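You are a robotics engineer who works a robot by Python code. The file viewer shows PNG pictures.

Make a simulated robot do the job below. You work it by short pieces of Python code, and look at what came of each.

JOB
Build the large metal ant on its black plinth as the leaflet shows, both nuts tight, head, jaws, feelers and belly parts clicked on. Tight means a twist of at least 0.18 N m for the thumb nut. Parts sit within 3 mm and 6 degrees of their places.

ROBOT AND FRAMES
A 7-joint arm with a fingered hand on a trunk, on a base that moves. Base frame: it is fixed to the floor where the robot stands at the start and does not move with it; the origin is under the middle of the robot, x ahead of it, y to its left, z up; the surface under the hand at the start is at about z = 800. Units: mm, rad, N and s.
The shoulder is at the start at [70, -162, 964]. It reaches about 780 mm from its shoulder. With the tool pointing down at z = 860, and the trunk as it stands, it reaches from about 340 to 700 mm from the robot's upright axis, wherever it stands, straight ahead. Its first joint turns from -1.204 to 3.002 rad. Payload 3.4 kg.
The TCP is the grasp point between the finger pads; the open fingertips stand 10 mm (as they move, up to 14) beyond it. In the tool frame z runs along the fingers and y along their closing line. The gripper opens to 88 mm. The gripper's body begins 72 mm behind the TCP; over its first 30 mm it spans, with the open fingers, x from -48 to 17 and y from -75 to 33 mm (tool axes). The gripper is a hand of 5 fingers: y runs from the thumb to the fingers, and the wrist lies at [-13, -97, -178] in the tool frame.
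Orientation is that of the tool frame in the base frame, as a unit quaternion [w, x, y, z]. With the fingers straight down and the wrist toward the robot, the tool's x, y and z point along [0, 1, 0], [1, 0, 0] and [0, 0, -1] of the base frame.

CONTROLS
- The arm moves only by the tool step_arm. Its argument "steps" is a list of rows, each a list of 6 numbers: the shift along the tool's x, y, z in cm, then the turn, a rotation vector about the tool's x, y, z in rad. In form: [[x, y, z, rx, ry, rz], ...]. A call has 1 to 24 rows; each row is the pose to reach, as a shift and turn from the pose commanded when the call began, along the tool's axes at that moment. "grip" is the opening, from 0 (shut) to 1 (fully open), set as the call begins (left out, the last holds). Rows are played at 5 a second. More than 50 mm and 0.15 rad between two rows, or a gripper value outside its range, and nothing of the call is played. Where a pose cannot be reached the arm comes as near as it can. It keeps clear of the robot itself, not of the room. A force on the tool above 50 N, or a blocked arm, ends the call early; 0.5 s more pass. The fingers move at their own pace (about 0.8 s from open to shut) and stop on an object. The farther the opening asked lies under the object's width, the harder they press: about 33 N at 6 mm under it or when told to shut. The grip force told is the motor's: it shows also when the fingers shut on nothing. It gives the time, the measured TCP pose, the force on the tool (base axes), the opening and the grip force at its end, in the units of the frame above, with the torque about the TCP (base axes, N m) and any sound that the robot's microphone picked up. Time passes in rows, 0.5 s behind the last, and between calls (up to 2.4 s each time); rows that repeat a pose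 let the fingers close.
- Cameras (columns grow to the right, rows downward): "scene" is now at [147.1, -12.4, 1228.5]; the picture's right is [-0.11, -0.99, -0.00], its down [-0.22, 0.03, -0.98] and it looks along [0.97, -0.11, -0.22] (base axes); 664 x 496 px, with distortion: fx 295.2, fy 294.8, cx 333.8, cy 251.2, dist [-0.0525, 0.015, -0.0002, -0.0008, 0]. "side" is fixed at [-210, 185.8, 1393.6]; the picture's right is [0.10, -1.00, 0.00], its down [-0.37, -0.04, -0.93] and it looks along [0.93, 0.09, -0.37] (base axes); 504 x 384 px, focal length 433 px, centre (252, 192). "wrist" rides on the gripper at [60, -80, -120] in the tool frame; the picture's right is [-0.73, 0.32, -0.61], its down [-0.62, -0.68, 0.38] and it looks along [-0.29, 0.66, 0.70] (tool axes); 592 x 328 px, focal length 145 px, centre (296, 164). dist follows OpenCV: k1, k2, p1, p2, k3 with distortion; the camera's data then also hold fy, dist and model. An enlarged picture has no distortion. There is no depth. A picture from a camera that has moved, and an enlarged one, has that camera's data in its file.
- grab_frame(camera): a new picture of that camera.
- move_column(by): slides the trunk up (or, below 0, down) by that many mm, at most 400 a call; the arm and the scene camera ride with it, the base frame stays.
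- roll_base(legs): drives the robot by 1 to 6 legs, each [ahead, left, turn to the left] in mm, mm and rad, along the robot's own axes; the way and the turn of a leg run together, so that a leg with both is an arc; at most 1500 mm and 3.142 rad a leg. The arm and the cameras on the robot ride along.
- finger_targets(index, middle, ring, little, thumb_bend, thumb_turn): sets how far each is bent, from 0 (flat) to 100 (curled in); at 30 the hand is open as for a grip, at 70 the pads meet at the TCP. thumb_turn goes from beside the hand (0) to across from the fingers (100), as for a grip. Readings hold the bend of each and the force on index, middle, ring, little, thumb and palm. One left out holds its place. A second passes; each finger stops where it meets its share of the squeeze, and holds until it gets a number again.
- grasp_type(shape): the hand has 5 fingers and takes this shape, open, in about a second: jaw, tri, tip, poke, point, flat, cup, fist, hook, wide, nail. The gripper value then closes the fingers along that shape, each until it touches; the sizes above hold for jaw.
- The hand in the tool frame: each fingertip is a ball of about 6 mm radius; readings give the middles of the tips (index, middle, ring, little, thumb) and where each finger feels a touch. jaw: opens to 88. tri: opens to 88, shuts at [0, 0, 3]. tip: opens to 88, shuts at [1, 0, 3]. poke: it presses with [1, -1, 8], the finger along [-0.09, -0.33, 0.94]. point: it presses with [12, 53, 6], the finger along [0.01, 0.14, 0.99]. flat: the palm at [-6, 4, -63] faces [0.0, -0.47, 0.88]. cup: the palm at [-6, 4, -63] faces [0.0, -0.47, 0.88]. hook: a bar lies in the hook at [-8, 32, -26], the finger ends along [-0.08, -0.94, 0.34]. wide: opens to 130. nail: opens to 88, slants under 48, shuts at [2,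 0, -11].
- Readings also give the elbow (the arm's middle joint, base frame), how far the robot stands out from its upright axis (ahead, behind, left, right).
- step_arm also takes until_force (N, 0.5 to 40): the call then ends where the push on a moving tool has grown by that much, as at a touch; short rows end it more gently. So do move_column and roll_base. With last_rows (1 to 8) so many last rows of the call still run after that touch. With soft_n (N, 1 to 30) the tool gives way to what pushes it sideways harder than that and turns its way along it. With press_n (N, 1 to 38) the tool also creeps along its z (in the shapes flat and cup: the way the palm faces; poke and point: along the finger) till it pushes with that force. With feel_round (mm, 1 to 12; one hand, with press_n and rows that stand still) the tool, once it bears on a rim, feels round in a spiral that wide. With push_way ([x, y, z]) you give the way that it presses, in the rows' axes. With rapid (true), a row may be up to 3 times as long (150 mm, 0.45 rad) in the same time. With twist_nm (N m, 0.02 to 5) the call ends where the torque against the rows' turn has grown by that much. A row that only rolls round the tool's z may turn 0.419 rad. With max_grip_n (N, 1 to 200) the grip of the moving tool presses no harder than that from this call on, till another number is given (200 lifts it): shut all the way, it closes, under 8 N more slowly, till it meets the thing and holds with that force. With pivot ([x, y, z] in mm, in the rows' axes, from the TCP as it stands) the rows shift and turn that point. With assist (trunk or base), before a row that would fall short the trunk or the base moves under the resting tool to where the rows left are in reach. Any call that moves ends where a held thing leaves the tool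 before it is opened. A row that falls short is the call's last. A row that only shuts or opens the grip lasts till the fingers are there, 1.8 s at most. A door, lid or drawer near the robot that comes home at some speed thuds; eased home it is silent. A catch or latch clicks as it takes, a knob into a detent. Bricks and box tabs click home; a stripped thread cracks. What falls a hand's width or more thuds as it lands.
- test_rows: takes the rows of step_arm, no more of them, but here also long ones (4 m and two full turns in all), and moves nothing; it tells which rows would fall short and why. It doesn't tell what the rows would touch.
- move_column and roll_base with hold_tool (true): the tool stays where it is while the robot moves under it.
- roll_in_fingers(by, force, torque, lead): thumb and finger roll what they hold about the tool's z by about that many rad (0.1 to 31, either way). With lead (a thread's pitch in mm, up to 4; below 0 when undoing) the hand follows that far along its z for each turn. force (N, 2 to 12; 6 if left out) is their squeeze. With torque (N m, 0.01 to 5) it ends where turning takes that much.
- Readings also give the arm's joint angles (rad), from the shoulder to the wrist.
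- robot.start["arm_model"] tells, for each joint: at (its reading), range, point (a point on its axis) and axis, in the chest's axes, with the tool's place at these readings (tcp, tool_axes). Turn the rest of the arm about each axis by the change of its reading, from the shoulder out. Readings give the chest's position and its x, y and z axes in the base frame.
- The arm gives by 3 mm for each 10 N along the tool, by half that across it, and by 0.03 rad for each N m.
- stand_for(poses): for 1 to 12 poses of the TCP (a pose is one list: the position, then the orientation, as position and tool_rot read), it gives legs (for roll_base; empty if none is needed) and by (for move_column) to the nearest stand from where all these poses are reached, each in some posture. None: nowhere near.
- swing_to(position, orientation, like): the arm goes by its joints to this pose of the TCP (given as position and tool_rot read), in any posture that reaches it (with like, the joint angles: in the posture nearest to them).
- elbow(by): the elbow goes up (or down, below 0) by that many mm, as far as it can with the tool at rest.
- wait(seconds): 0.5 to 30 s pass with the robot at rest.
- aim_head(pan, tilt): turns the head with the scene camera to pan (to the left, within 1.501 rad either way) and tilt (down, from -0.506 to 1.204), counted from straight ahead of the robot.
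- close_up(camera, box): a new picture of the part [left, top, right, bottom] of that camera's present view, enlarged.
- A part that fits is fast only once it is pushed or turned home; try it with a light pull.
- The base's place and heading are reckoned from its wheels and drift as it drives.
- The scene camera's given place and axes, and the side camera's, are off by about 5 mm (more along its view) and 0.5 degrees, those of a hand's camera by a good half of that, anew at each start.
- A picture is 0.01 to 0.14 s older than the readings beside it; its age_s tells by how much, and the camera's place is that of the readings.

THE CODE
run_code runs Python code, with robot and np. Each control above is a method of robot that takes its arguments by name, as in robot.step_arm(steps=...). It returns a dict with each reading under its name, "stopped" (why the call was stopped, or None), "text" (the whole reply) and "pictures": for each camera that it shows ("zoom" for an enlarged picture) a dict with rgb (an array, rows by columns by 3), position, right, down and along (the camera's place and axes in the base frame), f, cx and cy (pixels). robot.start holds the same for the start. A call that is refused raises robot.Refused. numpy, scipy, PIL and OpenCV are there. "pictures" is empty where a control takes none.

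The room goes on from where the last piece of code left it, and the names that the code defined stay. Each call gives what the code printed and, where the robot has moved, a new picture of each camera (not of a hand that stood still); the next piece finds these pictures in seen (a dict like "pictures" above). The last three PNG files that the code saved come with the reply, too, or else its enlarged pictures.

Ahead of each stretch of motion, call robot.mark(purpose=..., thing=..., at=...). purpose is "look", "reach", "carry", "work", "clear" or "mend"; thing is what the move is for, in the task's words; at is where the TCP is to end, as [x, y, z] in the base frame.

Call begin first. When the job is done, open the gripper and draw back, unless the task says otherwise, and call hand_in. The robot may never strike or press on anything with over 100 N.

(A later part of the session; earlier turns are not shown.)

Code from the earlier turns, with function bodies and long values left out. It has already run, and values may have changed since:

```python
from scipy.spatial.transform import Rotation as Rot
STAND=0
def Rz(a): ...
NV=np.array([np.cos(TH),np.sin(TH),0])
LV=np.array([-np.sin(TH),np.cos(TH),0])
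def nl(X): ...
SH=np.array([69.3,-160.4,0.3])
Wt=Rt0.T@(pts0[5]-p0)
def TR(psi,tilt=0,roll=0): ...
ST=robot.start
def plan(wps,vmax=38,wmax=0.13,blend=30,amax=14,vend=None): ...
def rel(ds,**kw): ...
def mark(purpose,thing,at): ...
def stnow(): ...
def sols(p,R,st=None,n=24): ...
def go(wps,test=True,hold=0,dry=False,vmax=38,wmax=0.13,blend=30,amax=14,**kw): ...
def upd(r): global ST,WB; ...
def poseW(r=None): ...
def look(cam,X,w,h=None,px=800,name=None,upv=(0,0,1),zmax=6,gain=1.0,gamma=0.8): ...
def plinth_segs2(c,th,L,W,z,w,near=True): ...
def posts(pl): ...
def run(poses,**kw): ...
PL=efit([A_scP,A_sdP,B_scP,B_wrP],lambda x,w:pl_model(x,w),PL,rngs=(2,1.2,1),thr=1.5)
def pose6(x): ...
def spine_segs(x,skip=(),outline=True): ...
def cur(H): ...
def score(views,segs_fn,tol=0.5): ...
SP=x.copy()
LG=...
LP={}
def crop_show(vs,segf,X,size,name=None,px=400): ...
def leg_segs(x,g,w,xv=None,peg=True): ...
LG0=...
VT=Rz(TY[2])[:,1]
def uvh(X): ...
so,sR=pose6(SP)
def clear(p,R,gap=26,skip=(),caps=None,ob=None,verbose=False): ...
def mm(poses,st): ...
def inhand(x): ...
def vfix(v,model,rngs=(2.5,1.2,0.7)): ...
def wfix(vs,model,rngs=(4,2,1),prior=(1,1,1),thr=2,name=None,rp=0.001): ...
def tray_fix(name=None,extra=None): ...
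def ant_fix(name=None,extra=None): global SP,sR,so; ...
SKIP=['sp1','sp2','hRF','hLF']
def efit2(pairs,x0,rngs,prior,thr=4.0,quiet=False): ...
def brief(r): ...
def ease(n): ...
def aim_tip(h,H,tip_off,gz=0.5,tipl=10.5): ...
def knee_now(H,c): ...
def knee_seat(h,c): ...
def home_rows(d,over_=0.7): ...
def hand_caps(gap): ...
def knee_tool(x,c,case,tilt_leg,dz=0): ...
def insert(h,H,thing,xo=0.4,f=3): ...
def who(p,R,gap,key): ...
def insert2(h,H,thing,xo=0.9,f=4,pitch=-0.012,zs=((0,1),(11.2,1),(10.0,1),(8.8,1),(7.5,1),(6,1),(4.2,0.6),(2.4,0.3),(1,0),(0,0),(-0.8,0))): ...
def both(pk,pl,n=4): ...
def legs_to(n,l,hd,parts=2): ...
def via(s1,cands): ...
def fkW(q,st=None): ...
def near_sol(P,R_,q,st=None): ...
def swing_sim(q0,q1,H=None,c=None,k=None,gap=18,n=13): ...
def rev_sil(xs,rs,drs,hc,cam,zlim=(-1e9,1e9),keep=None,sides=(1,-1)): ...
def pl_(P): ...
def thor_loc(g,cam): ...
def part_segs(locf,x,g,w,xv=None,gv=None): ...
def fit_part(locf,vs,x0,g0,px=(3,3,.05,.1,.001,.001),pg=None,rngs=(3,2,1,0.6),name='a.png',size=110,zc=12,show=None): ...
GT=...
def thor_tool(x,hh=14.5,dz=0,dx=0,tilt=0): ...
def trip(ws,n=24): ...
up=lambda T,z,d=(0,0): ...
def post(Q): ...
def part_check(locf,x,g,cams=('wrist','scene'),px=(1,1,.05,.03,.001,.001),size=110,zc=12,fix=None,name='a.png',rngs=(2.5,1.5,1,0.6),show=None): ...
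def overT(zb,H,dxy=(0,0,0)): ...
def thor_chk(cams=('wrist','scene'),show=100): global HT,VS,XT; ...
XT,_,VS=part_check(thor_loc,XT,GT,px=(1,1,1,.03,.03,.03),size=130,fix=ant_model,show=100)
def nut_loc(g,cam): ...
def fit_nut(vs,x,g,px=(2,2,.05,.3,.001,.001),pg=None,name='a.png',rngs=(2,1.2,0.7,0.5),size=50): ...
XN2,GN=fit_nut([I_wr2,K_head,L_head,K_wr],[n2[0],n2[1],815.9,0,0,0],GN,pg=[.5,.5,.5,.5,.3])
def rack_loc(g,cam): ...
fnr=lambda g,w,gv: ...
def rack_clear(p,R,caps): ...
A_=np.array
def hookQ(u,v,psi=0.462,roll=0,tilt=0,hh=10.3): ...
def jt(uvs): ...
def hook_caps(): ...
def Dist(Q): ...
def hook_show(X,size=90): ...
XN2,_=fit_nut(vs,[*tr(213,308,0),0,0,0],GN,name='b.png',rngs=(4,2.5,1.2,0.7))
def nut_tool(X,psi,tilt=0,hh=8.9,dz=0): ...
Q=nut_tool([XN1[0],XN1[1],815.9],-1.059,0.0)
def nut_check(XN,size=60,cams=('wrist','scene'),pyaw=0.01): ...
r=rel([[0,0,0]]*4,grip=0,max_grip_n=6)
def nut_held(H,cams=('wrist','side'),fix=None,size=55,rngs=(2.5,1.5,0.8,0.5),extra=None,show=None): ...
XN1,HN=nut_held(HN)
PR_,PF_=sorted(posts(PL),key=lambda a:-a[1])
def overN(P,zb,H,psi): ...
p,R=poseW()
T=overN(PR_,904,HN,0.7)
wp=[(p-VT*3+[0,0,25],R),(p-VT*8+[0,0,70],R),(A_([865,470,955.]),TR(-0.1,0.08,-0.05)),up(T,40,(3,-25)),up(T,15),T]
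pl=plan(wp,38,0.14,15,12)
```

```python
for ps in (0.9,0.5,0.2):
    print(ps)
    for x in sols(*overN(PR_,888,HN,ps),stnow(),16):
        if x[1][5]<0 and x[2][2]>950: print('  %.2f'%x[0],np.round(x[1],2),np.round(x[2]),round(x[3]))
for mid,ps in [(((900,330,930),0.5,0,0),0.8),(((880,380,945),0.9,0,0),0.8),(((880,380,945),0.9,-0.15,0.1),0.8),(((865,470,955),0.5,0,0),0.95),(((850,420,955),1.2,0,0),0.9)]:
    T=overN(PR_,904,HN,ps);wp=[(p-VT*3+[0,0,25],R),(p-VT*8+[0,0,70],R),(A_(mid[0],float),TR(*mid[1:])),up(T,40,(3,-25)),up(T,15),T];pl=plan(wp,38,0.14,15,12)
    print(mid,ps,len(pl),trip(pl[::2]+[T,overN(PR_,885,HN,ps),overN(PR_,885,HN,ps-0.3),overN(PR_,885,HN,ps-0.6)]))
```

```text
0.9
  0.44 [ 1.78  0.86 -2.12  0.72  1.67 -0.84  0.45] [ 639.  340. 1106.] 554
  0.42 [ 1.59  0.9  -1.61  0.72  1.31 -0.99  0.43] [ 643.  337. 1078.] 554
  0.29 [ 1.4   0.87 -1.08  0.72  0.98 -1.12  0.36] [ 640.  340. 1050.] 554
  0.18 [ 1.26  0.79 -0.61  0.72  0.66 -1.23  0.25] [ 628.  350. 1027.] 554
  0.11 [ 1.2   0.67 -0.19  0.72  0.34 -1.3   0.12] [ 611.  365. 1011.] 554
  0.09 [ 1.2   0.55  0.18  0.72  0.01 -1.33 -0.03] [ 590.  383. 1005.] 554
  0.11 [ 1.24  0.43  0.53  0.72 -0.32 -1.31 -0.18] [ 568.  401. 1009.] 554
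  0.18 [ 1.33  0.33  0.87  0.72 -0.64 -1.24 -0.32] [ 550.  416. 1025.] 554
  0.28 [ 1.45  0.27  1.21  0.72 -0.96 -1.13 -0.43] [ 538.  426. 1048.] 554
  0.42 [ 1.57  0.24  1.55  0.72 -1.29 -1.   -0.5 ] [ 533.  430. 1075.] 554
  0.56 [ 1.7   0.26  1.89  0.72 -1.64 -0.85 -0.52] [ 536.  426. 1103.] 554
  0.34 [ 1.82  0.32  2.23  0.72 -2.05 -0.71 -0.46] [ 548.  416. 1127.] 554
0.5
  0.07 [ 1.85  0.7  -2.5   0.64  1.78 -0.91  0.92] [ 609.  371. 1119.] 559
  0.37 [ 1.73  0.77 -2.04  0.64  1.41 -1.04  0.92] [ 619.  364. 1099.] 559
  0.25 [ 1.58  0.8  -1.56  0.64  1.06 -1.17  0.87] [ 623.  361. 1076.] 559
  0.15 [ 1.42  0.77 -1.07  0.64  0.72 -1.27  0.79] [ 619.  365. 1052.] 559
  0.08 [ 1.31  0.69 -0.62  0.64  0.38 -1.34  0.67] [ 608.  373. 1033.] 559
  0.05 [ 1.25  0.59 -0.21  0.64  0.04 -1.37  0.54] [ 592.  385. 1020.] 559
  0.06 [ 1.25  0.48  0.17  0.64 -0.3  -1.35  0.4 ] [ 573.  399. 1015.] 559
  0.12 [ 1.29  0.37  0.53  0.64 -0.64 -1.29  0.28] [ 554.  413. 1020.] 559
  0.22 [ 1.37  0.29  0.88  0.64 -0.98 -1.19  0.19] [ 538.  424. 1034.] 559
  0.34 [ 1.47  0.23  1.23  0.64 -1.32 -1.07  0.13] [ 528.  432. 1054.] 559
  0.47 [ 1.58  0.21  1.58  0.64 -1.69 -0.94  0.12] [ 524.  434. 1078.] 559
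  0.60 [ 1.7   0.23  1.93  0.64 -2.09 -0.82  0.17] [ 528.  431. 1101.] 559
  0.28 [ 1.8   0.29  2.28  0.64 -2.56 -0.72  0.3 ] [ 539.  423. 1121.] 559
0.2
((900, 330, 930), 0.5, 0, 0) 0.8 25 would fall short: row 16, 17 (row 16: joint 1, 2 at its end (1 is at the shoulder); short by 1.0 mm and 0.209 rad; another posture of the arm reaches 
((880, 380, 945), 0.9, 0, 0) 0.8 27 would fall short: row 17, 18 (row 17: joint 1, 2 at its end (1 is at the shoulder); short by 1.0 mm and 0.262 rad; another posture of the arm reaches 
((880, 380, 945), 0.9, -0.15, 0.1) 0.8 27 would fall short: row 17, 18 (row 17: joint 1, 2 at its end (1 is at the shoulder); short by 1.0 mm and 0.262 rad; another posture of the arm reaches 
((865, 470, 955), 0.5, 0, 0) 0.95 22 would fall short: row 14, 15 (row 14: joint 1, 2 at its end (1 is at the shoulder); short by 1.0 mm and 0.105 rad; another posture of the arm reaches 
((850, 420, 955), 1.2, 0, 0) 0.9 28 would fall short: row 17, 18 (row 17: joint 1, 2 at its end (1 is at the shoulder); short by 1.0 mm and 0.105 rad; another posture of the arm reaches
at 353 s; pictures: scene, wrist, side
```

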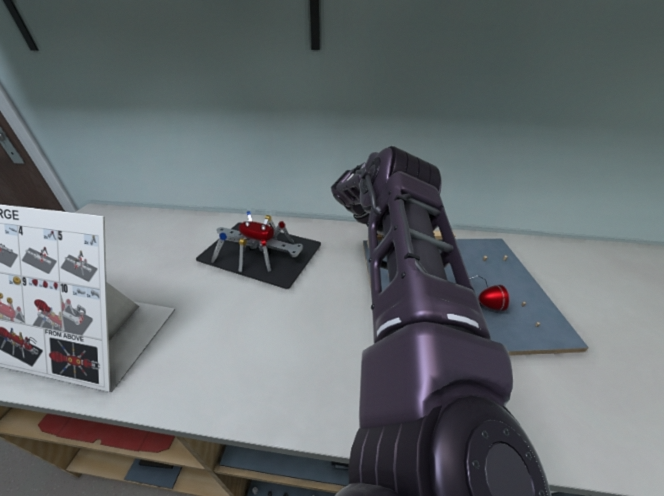

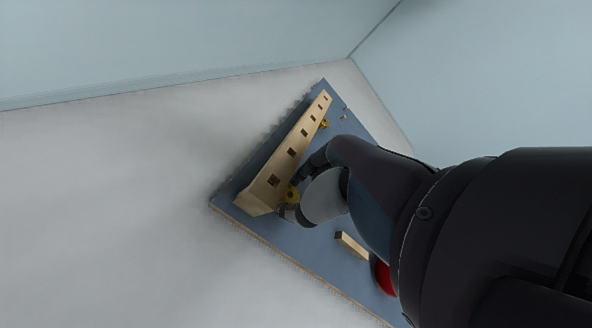

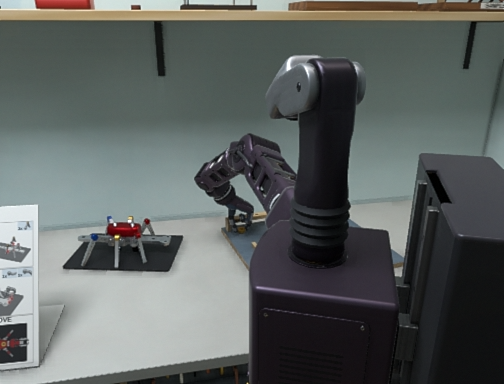

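```python
def DistS(Q,st):
    n_,l,hd,zc=st;c_=NV*n_+LV*l+[0,0,zc];Rb=Rz(hd);return round(float(np.linalg.norm(Rb.T@(Q[0]-c_)+Rb.T@Q[1]@Wt-SH)))
print(np.degrees(XN2[3]),[ (round(ps,2),tl,rack_clear(*nut_tool(XN2,ps,tl),hand_caps(45))) for ps in (-1.109,-0.95,-0.85) for tl in (0,0.1,0.2)])
for st in ((246.5,34,1.44,1083),(250,70,1.44,1083),(250,100,1.44,1083),(250,130,1.44,1083),(250,100,1.25,1083)):
    print(st,'nut2',[(DistS(Q,st),round(mm([Q],st),2)) for Q in (nut_tool(XN2,-1.06,0),nut_tool(XN2,-1.0,0.1),nut_tool(XN2,-0.95,0.2))],'rear',[(DistS(Q,st),round(mm([Q],st),2)) for Q in (overN(PR_,886,HN,ps) for ps in (0.1,0.5,0.9))],'front',[(DistS(Q,st),round(mm([Q],st),2)) for Q in (overN(PF_,886,HN,ps) for ps in (0.1,0.5,0.9))])
M=(A_([885,380,945.]),TR(0.5))
for x in sols(*M,stnow(),24):
    if x[1][5]<0 and x[2][2]>950 and x[1][2]<0.6: print('  %.2f'%x[0],np.round(x[1],2),np.round(nl(x[2])),round(x[3]))
```

```text
-3.885107422686221 [(-1.11, 0, [4.5, 134.9, 6.4, 1.1]), (-1.11, 0.1, [6.8, 136.2, 7.8, 1.1]), (-1.11, 0.2, [8.3, 137.6, 8.2, 1.1]), (-0.95, 0, [1.7, 130.7, 1.7, 1.1]), (-0.95, 0.1, [3.2, 136.1, 3.0, 1.1]), (-0.95, 0.2, [4.6, 140.8, 4.4, 1.1]), (-0.85, 0, [-1.2, 127.6, -1.3, 1.1]), (-0.85, 0.1, [0.3, 134.2, 0.0, 1.1]), (-0.85, 0.2, [1.6, 139.7, 1.4, 1.1])]
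(246.5, 34, 1.44, 1083) nut2 [(568, np.float64(0.07)), (546, np.float64(0.24)), (528, np.float64(0.37))] rear [(581, -1), (560, np.float64(0.22)), (555, np.float64(0.33))] front [(543, np.float64(0.19)), (523, np.float64(0.35)), (520, np.float64(0.51))]
(250, 70, 1.44, 1083) nut2 [(569, np.float64(0.03)), (549, np.float64(0.3)), (531, np.float64(0.42))] rear [(556, np.float64(0.21)), (536, np.float64(0.38)), (533, np.float64(0.52))] front [(519, np.float64(0.2)), (501, np.float64(0.33)), (500, np.float64(0.51))]
(250, 100, 1.44, 1083) nut2 [(575, -1), (555, np.float64(0.32)), (538, np.float64(0.41))] rear [(538, np.float64(0.22)), (520, np.float64(0.38)), (518, np.float64(0.53))] front [(503, np.float64(0.11)), (487, np.float64(0.27)), (488, np.float64(0.42))]
(250, 130, 1.44, 1083) nut2 [(583, -1), (563, np.float64(0.16)), (547, np.float64(0.41))] rear [(522, np.float64(0.16)), (505, np.float64(0.3)), (505, np.float64(0.45))] front [(488, np.float64(0.13)), (474, np.float64(0.29)), (477, np.float64(0.35))]
(250, 100, 1.25, 1083) nut2 [(572, np.float64(-0.03)), (552, np.float64(0.19)), (534, -1)] rear [(561, np.float64(0.21)), (541, np.float64(0.4)), (537, np.float64(0.55))] front [(524, np.float64(0.23)), (506, np.float64(0.37)), (505, np.float64(0.52))]
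  0.20 [-0.25  2.37 -0.79  1.55  2.29 -0.26  0.59] [ 660.    1. 1270.] 448
  0.32 [-0.07  2.25 -0.72  1.55  1.86 -0.44  0.86] [ 666.  -40. 1250.] 448
  0.45 [ 0.11  2.12 -0.68  1.55  1.63 -0.63  0.93] [ 673.  -75. 1221.] 448
  0.58 [ 0.34  1.98 -0.68  1.55  1.46 -0.83  0.92] [ 680. -101. 1183.] 448
  0.39 [ 0.67  1.86 -0.79  1.55  1.31 -1.02  0.88] [ 686. -116. 1140.] 448
  0.21 [ 1.28  1.76 -1.18  1.55  1.17 -1.21  0.81] [ 691. -120. 1094.] 448
  0.03 [ 2.22  1.75 -1.91  1.55  1.02 -1.38  0.71] [ 695. -111. 1049.] 448
at 353 s; pictures: none, as the robot has not moved
```

```python
wp=[(p-VT*3+[0,0,25],R),(p-VT*8+[0,0,68],R),M]
mark('carry','nut',overN(PR_,893,HN,0.95)[0]);r=go(wp,wmax=0.14,blend=15,amax=12)
ez=r['elbow'][2];r=upd(robot.elbow(by=float(1100-ez)));brief(r)
ps=0.95;T=overN(PR_,904,HN,ps);wp=[up(T,42,(8,-45)),up(T,15),T];pl=plan(wp,38,0.14,15,12)
print(len(pl),trip(pl+[overN(PR_,885,HN,ps),overN(PR_,885,HN,ps-0.3),overN(PR_,885,HN,ps-0.6)]),ST['fingertips'])
```

```text
stopped: no | time_s=356.1 force=[-0.2, 0.1, 0.4] gripper_width=19.6 finger forces=[5.1, 0.0, 0.1, 0.1, 5.1, 0.0] joint angles=[0.07, 2.16, -0.68, 1.58, 1.64, -0.58, 0.96] elbow [ 670.  -69. 1234.]
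   > touch: [[-0.2, 11.6, 3.5], -, -, -, [-0.2, -12.0, 2.9]]
   at [885.15 380.67 943.63] off [ 0.15  0.67 -1.37] deg [ 0.11  0.01 -0.01]
stopped: no | time_s=358.1 force=[0.0, -0.4, -0.4] gripper_width=19.6 finger forces=[5.1, 0.0, 0.1, 0.0, 5.1, 0.1] joint angles=[1.15, 1.78, -1.09, 1.58, 1.18, -1.18, 0.85] elbow [ 689. -121. 1106.]
   > touch: [[0.1, 12.3, 3.3], -, -, -, [0.6, -11.6, 2.5]]
11 every row is in reach [[-0.2, 16.5, 2.6], [-7.0, -1.9, -48.8], [-20.7, -4.2, -54.6], [-31.9, -5.3, -60.2], [0.4, -16.9, 3.3]]
at 358 s; pictures: scene, wrist, side
```

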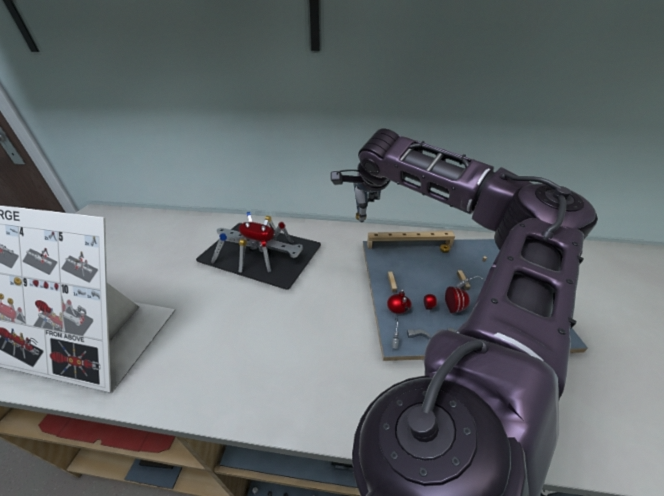

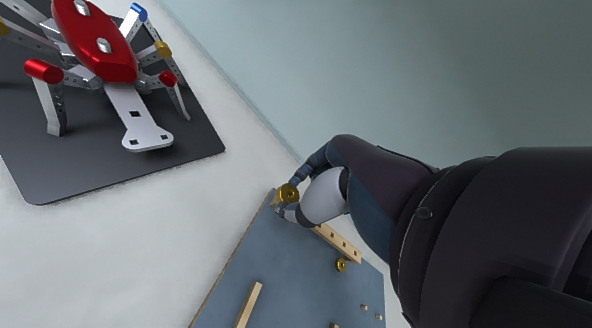

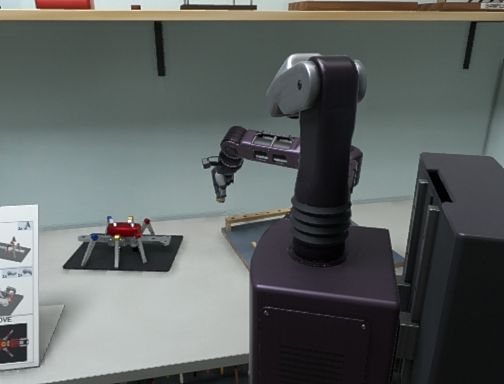

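```python
ant_fix()
def tip_loc(g,cam):
    rt,rs,hc,h0=g;tt=np.linspace(0,2*np.pi,13);out=pl_(np.column_stack([rt*np.cos(tt),rt*np.sin(tt),tt*0]));d=-cam[:2]/np.hypot(*cam[:2]);s=np.array([-d[1],d[0]])
    for q in (1,-1): out+=[((*(q*s*rs),-hc-0.3),(*(q*s*rs),-h0))]
    return np.array(out,float),np.ones(len(out),bool)
GP=np.array([2.7,3.9,2.2,6.5]);PT_={}
for nm,P in (('R',PR_),('F',PF_)):
    vs=[look(cm,[P[0],P[1],889],26 if cm=='wrist' else 150,26 if cm=='wrist' else 110,px=600 if cm=='wrist' else 1500,gamma=0.8) for cm in ('wrist','scene','side')]
    print([vfix(v,lambda w:part_segs(thor_loc,XT,GT,w)+spine_segs(SP,skip=SKIP)).tolist() for v in vs[1:]])
    PT_[nm],g=fit_part(tip_loc,vs,[P[0],P[1],893.5,0,0,0],GP,px=(1,1,1,.001,.001,.001),pg=[.5,.3,.001,.001],rngs=(1.2,0.8,0.5),name='a.png' if nm=='R' else 'b.png',size=22,zc=-4)
print(PR_,PF_)
```

```text
efit n 284 median 0.07 inliers 0.90 | hand fix [-0.13 -0.31 -0.42] [-0.08 -0.05 -0.03] spine moved [ 0.1  -0.04] 0.09
[[-0.19, -0.07], [0.07, -0.12]]
efit n 83 median 0.04 inliers 0.99 | pose [804.74 655.07 894.47] [ 0. -0. -0.] shape [3.12 3.99 2.2  6.5 ]
[[-0.1, -0.11], [0.05, -0.13]]
efit n 102 median 0.04 inliers 0.99 | pose [806.98 607.12 894.5 ] [-0. -0. -0.] shape [3.1 4.  2.2 6.5]
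[804.74 655.04 808.83] [806.98 607.09 808.83]
at 358 s; pictures: a.png, b.png
```

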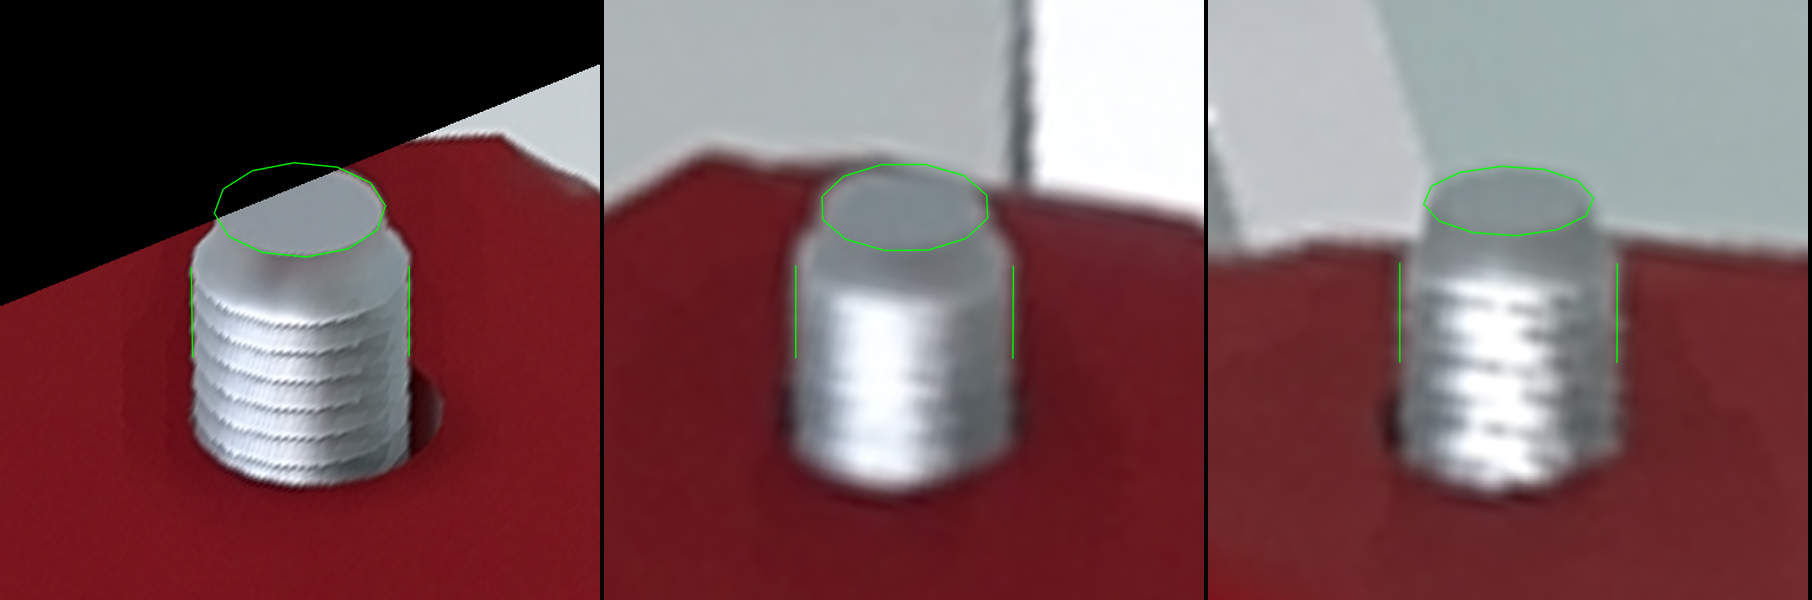

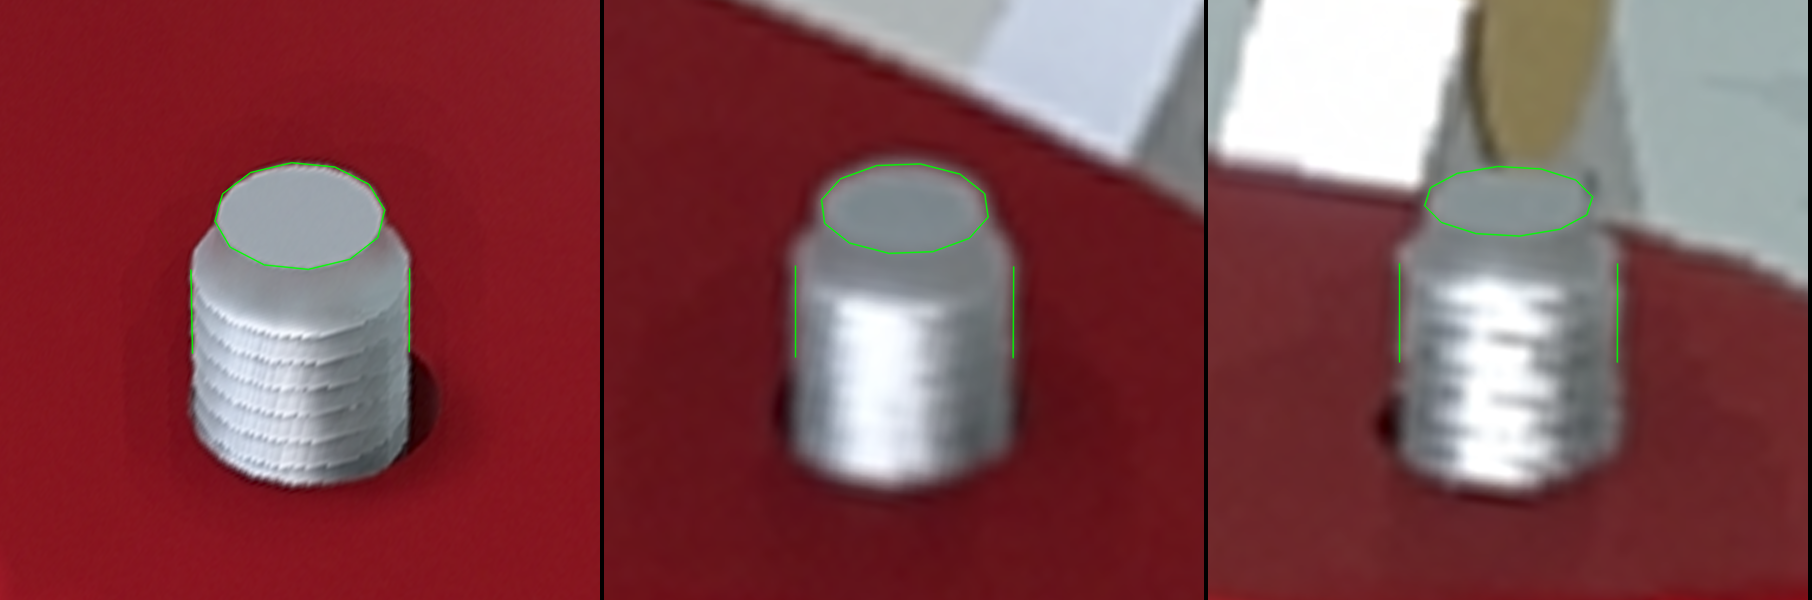

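```python
GP=np.array([3.1,4.0,2.2,6.5]);ZP=894.5;NUTS=[]
def ant_model(w):
    out=spine_segs(SP,skip=SKIP)+part_segs(thor_loc,XT,GT,w)
    for nm in ('R','F'):
        if nm not in NUTS: out+=part_segs(tip_loc,PT_[nm],GP,w)
    for k_ in ('R1','R2','Y1','Y2','B1','B2'):
        global LG0;LG0=[LG[k_[0]]];out+=leg_segs(LP[k_],LG[k_[0]],w)[:36]
    return out
def ant_fix2(name=None):
    kk=tuple(np.round(ST['position'],0))+(STAND,);v=look('wrist',so,330,260,px=1300,gamma=0.7)
    wfix([v],lambda w:ant_model(w)+plinth_segs2(PL[:2],*PL[2:],w,False),rngs=(3,1.5,0.8,0.5),prior=(1,1,1),name=name);return v
T=overN(PR_,ZP+9,HN,ps);wp=[up(T,40,(8,-45)),up(T,15),T];r=go(wp,wmax=0.14,blend=15,amax=10)
def nut_chk(nm,cams=('wrist','scene','side')):
    global XN,HN
    ant_fix2();XN,HN=nut_held(HN,cams=cams,fix=ant_model,extra=lambda w:part_segs(tip_loc,PT_[nm],GP,w),show=50);print('underside - post tip',np.round(XN[:3]-PT_[nm][:3],2))
nut_chk('R')
```

```text
stopped: no | time_s=361.6 force=[0.8, -0.6, -1.1] gripper_width=19.6 finger forces=[5.0, 0.0, 0.1, 0.1, 5.0, 0.1] joint angles=[1.37, 0.86, -0.94, 0.73, 0.92, -1.17, 0.28] elbow [ 713.  140. 1048.]
   > touch: [[-0.3, 11.5, 3.1], -, -, -, [0.1, -12.0, 3.8]]
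   at [807.4  655.46 912.86] off [ 2.9  -0.41 -2.8 ] deg [ 0.07 -0.01  0.12]
efit n 1124 median 0.10 inliers 0.93 | hand pose fix [-1.2  -0.37 -0.41] [-0.   -0.08 -0.  ] (was [-0.24 -0.46 -0.34] )
view fixes [[-0.08, -0.16], [0.09, -0.11]]
efit n 231 median 0.11 inliers 0.97 | nut [806.7  654.45 900.35] axis lean deg [2.1 1.5] mid in tool [-0.8 -0.3  4. ] axis in tool [-0.05  0.04 -1.  ]
underside - post tip [ 1.96 -0.61  5.88]
at 362 s; pictures: scene, wrist, side, a.png
```

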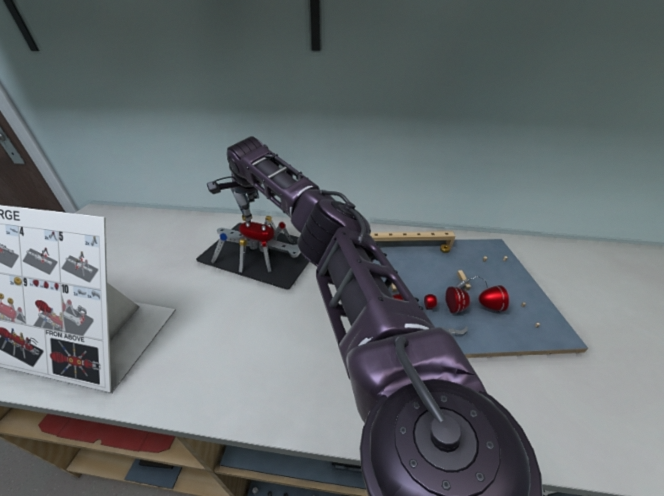

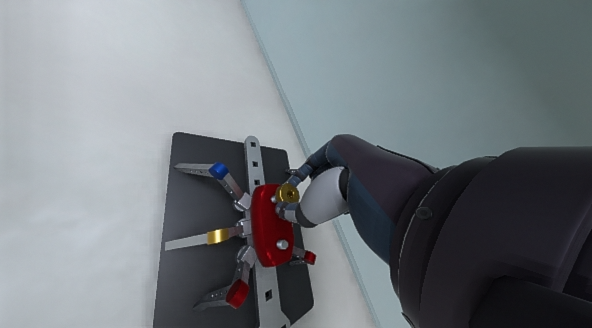

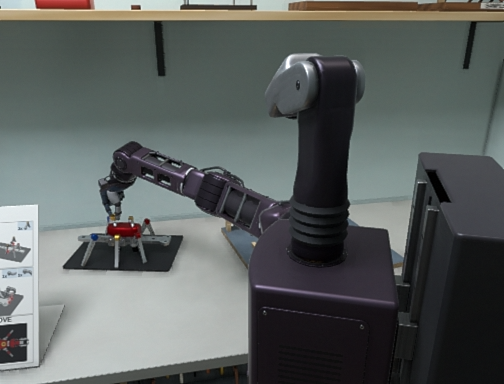

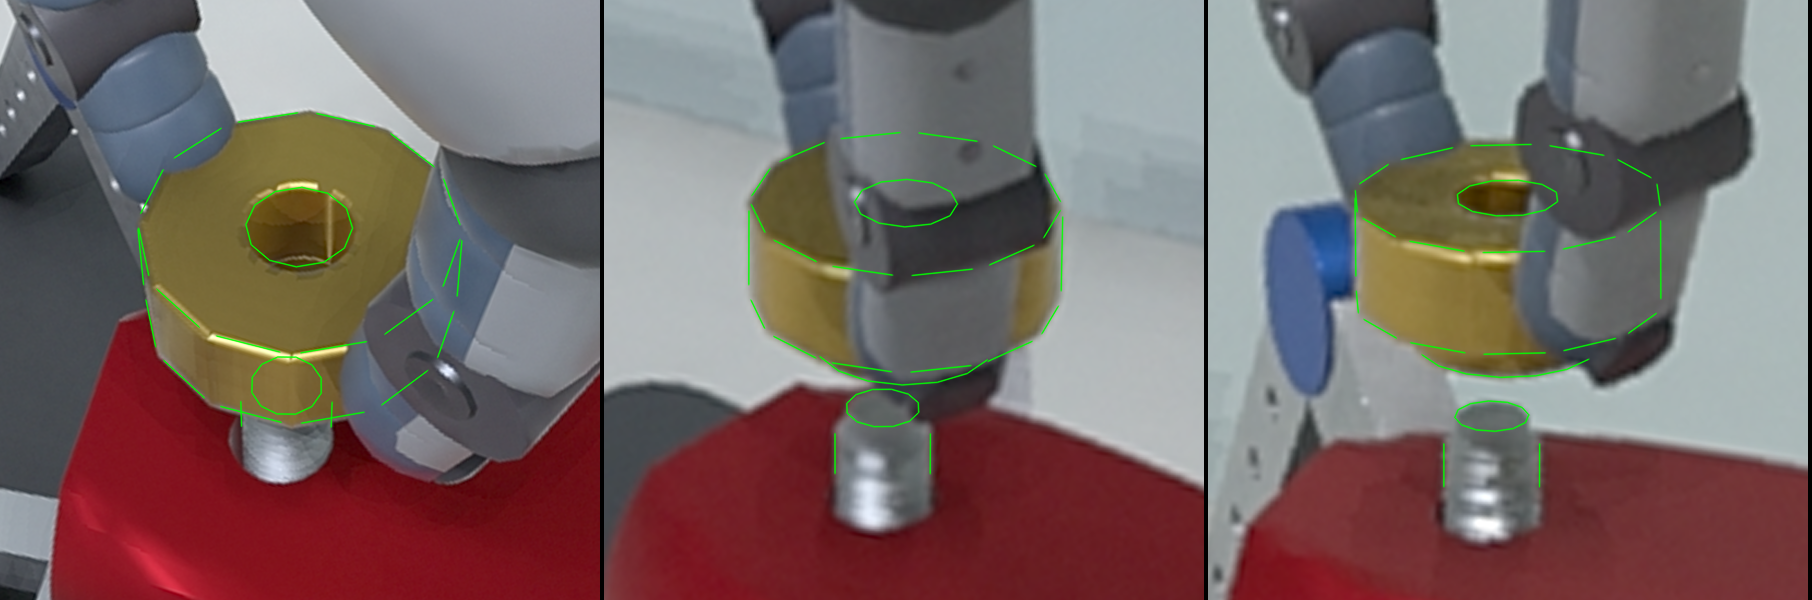

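```python
r=go([overN(PR_,ZP+1.6,HN,ps)],amax=3,vmax=6,wmax=0.03);nut_chk('R')
```

```text
stopped: no | time_s=362.8 force=[0.5, 0.0, -0.3] gripper_width=19.6 finger forces=[4.9, 0.1, 0.1, 0.1, 5.0, 0.0] joint angles=[1.37, 0.92, -1.04, 0.84, 0.94, -1.13, 0.37] elbow [ 717.  129. 1046.]
   > touch: [[-0.2, 11.5, 3.1], -, -, -, [-0.4, -12.2, 3.3]]
   at [805.03 657.05 911.12] off [1.02 1.26 2.58] deg [-0.13  0.09 -0.01]
efit n 1088 median 0.09 inliers 0.94 | hand pose fix [-0.03 -0.02 -1.08] [ 0.09 -0.12  0.02] (was [ 0.95  0.6  -0.38] )
view fixes [[-0.26, -0.04], [0.09, -0.09]]
efit n 212 median 0.15 inliers 0.95 | nut [804.9  655.94 897.86] axis lean deg [-0.1 -2.1] mid in tool [-0.9 -0.3  4.1] axis in tool [-0.07  0.01 -1.  ]
underside - post tip [0.16 0.87 3.39]
at 363 s; pictures: scene, wrist, side, a.png
```

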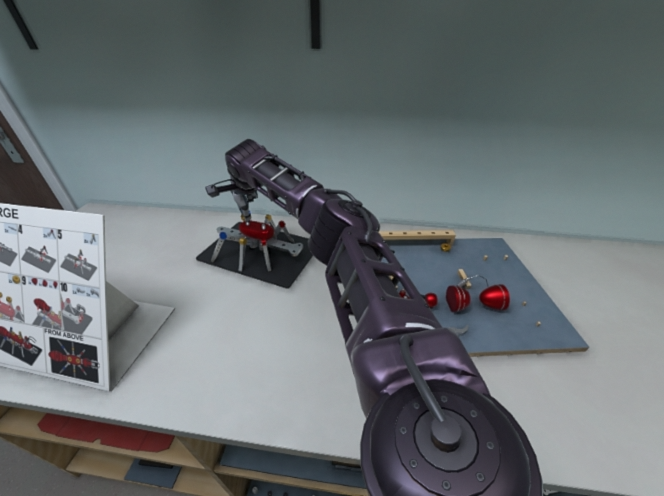

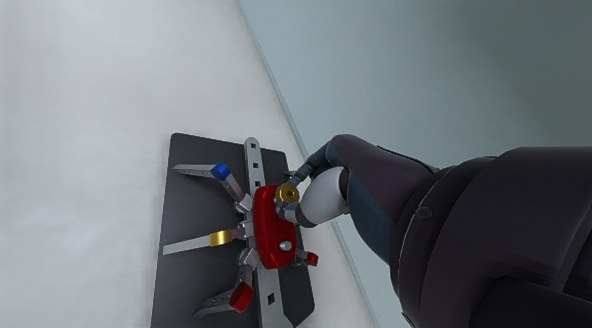

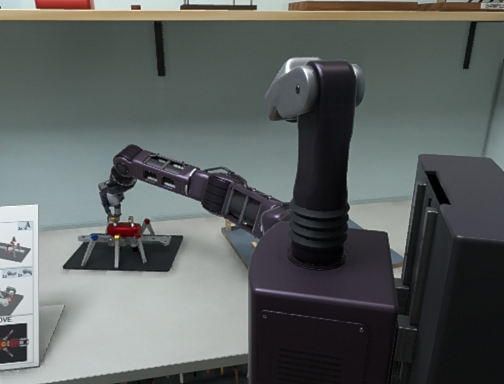

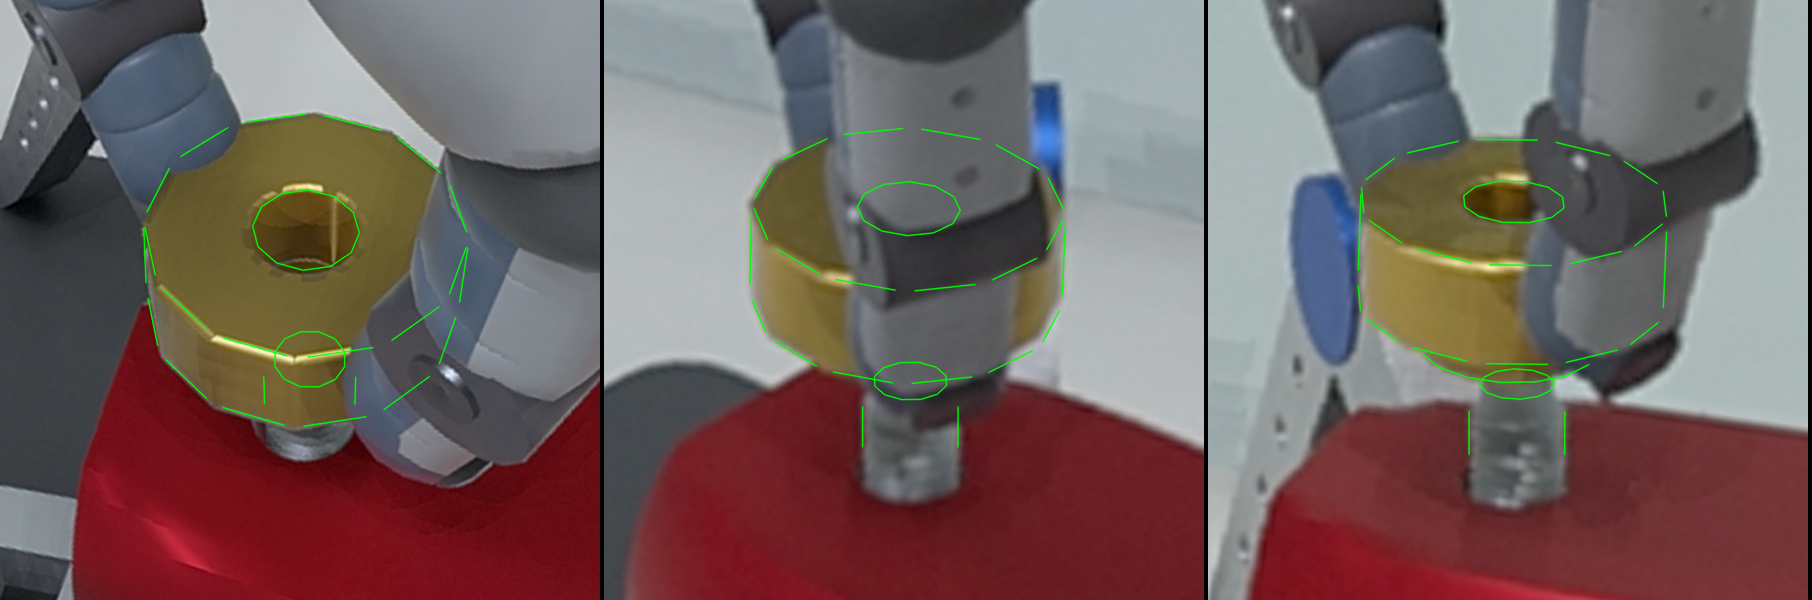

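```python
mark('work','nut',overN(PR_,885.3,HN,ps)[0])
d=np.array([-0.15,-0.7,0]);r=rel([d+[0,0,-z] for z in (0.8,2,3.2,4.2,5.2,6.2,7.2,8.2)],until_force=1.5);nut_chk('R')
```

```text
stopped: no | time_s=364.6 force=[0.0, -0.7, 0.2] gripper_width=19.6 finger forces=[4.9, 0.0, 0.0, 0.0, 5.1, 0.0] joint angles=[1.36, 0.92, -1.04, 0.84, 0.94, -1.12, 0.38] elbow [ 717.  125. 1043.]
   > touch: [[-0.4, 13.0, 2.8], -, -, -, [-0.4, -11.6, 3.1]]
   at [804.27 656.42 902.77]
efit n 1057 median 0.09 inliers 0.94 | hand pose fix [0.29 0.24 0.1 ] [-0.01 -0.09  0.02] (was [0.47 0.21 0.17] )
view fixes [[-0.14, -0.13], [0.11, -0.07]]
efit n 205 median 0.13 inliers 0.94 | nut [804.86 655.54 890.6 ] axis lean deg [-1.9 -1.5] mid in tool [-0.9 -0.8  3.6] axis in tool [-0.04 -0.   -1.  ]
underside - post tip [ 0.12  0.47 -3.87]
at 365 s; pictures: scene, wrist, side, a.png
```

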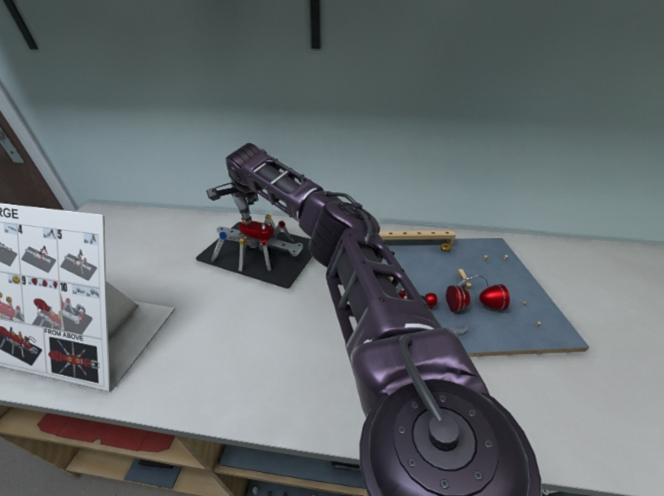

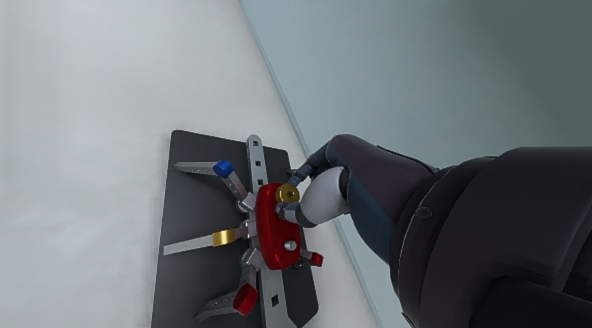

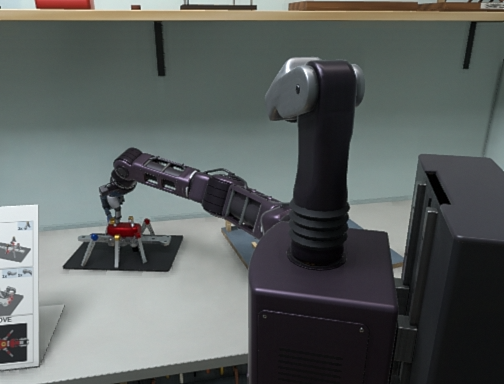

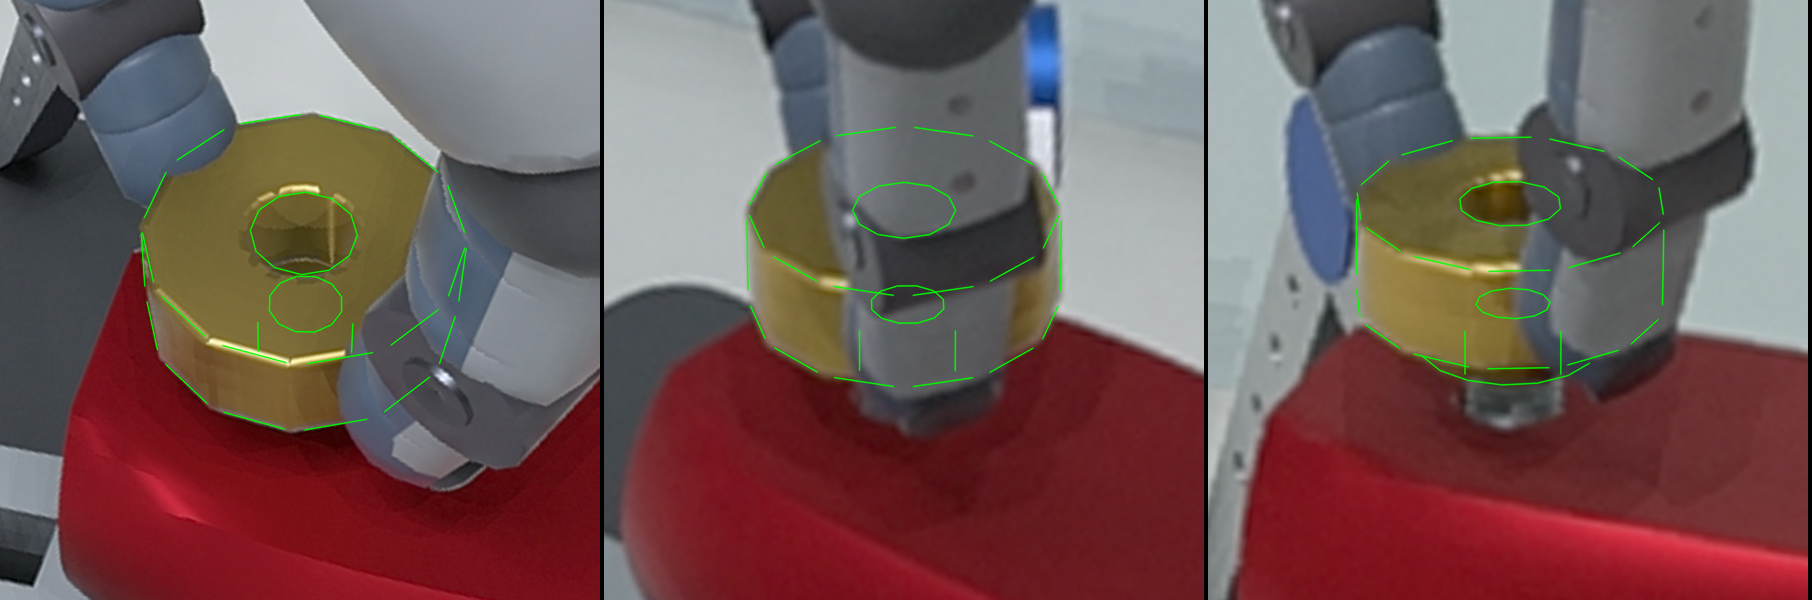

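```python
Rt=TR(ps);p,R=poseW();mid=np.array([PR_[0],PR_[1]+0.1,XN[2]+8.5]);Q=(mid-Rt@np.array([-0.5,-0.7,3.6]),Rt);print(Q[0]-p)
rv=Rot.from_matrix(Rt@R.T).as_rotvec()
r=run([(p+(Q[0]-p)*s+[0,0,-0.3*s],Rot.from_rotvec(rv*s).as_matrix()@R) for s in (0.3,0.7,1)]+[up(Q,-0.9)],until_force=2.5)
nut_chk('R');z0=XN[2];y0=XN[3]
r=upd(robot.roll_in_fingers(by=3.14,force=6,lead=1.25,torque=0.1));brief(r);print(r['text'][:100],poseW()[0]);nut_chk('R');print('sank',z0-XN[2])
```

```text
[ 0.65 -0.45  0.01]
stopped: stopped in row 4: the force on the tool  | time_s=365.9 force=[1.2, 0.8, 0.6] gripper_width=19.2 finger forces=[6.3, 0.1, 0.1, 0.1, 4.3, 0.0] joint angles=[1.37, 0.9, -1.02, 0.78, 0.99, -1.13, 0.33] elbow [ 715.  128. 1047.]
   > touch: [[0.3, 13.0, 4.5], -, -, -, [-0.1, -11.3, 2.0]]
   at [805.02 656.06 901.73] off [ 0.29  0.06 -0.07] deg [-0.25 -0.36  0.02]
efit n 1099 median 0.10 inliers 0.93 | hand pose fix [-1.22 -0.27  0.12] [-0.02 -0.16  0.03] (was [ 0.01  0.42 -0.07] )
view fixes [[-0.08, -0.1], [0.09, -0.08]]
efit n 219 median 0.18 inliers 0.96 | nut [804.87 655.21 889.25] axis lean deg [1.9 0.1] mid in tool [-1.1  0.7  4.2] axis in tool [-0.04  0.02 -1.  ]
underside - post tip [ 0.13  0.14 -5.22]
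stopped: no | time_s=378.6 force=[0.2, -0.6, -0.2] gripper_width=23.4 finger forces=[0.0, 0.0, 0.0, 0.1, 0.0, 0.0] joint angles=[1.36, 0.9, -1.01, 0.78, 0.99, -1.13, 0.32] elbow [ 716.  127. 1046.]
   > fingers rolled: 3.211
   > strokes: 6
time_s: 378.6
position: [831.5, 631.0, 901.8]
tool_rot: [0.003, 0.322, 0.947, 0.002]
force: [0.2, -0 [804.46 655.72 901.9 ]
efit n 1099 median 0.09 inliers 0.93 | hand pose fix [-1.26 -0.34  0.1 ] [-0.05 -0.09  0.01] (was [-0.67  0.3   0.1 ] )
view fixes [[-0.16, -0.02], [0.09, -0.05]]
efit n 255 median 0.16 inliers 0.95 | nut [804.72 655.08 888.74] axis lean deg [1.5 0.2] mid in tool [-0.8  0.6  4.7] axis in tool [-0.02  0.02 -1.  ]
underside - post tip [-0.02  0.01 -5.73]
sank 0.5148720601185914
at 379 s; pictures: scene, wrist, side, a.png
```

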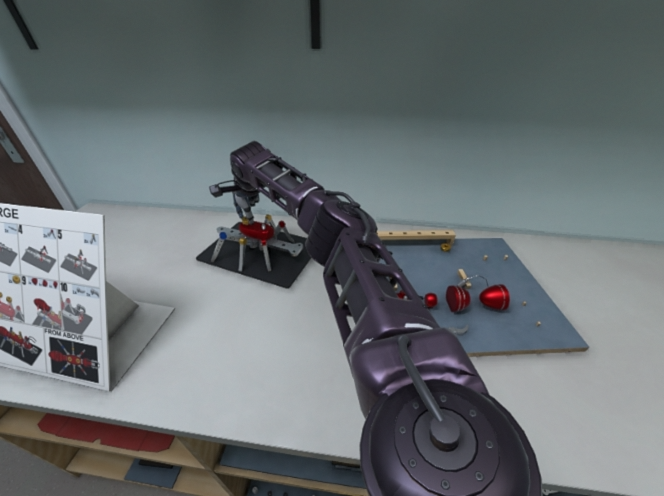

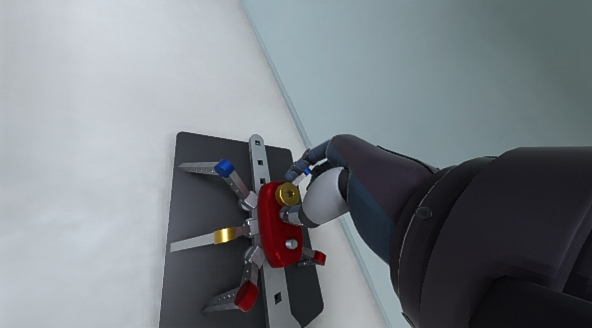

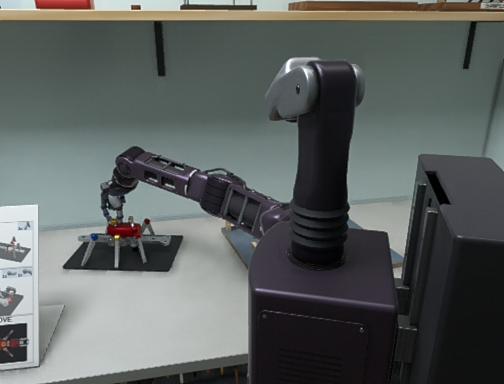

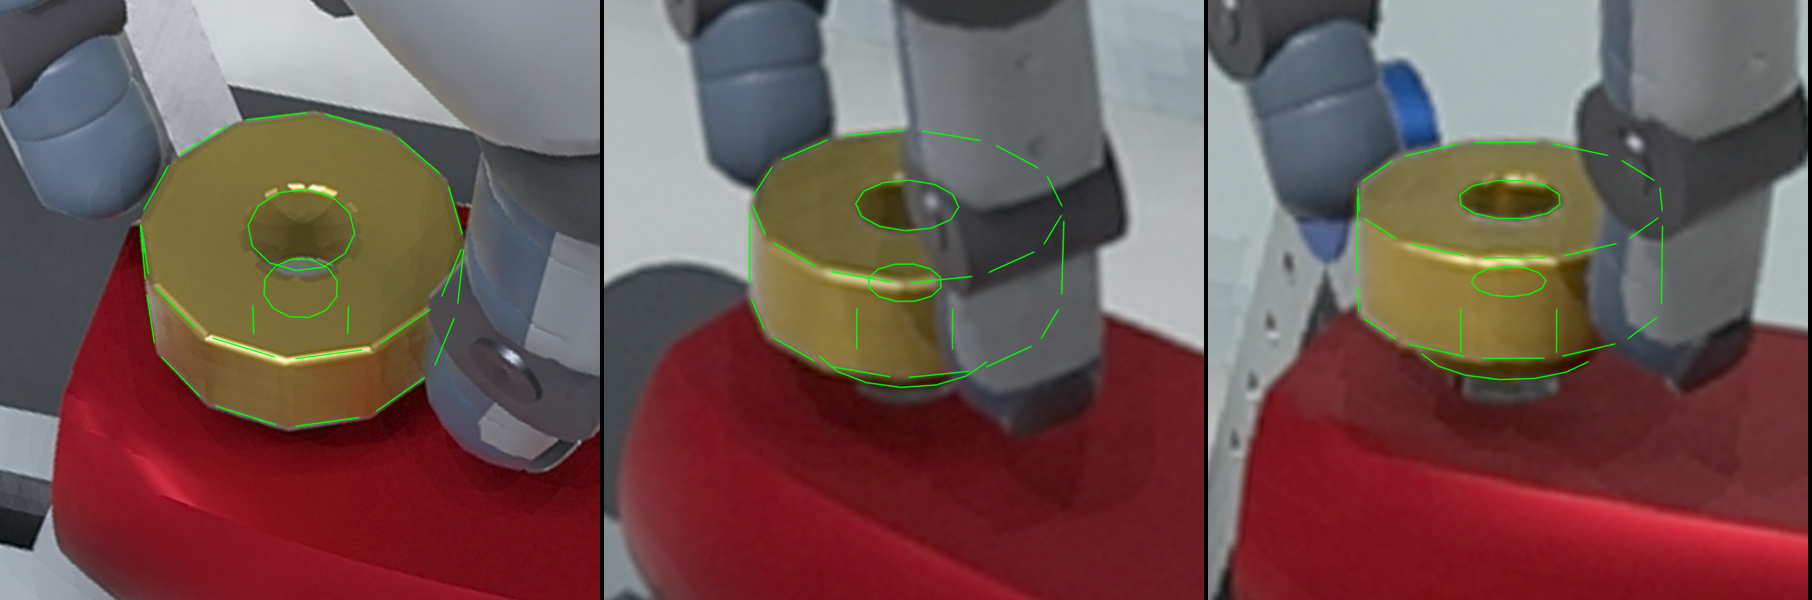

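```python
z0=XN[2];r=upd(robot.roll_in_fingers(by=31,force=6,lead=1.25,torque=0.26));brief(r);print(r['stopped'],r['ft_torque'],poseW()[0]);nut_chk('R');print('sank',z0-XN[2])
```

```text
stopped: the arm has no room for the strokes | time_s=441.7 force=[0.1, 2.0, 0.8] gripper_width=19.8 finger forces=[4.4, 0.0, 0.0, 0.1, 3.2, 0.0] joint angles=[1.35, 0.9, -1.01, 0.78, 0.99, -1.12, 0.33] elbow [ 716.  128. 1044.]
   > mean force: [-0.23, 1.44, 0.48]
   > touch: [[-0.9, 12.1, 3.9], -, -, -, [-0.6, -12.4, 1.8]]
   > fingers rolled: 19.443
   > strokes: 28
   > stopped: the arm has no room for the strokes
the arm has no room for the strokes [0.0, 0.0, 0.02] [805.37 655.94 896.84]
efit n 1061 median 0.13 inliers 0.95 | hand pose fix [-0.64 -0.26  0.  ] [-0.    0.06  0.12] (was [ 0.55  0.39 -0.26] )
view fixes [[0.2, 0.16], [0.44, 0.17]]
efit n 202 median 0.17 inliers 0.96 | nut [804.79 654.97 884.54] axis lean deg [ 2.2 -0.2] mid in tool [-0.9  0.3  4.1] axis in tool [-0.04  0.02 -1.  ]
underside - post tip [ 0.06 -0.1  -9.93]
sank 4.200279315526586
at 442 s; pictures: scene, wrist, side, a.png
```

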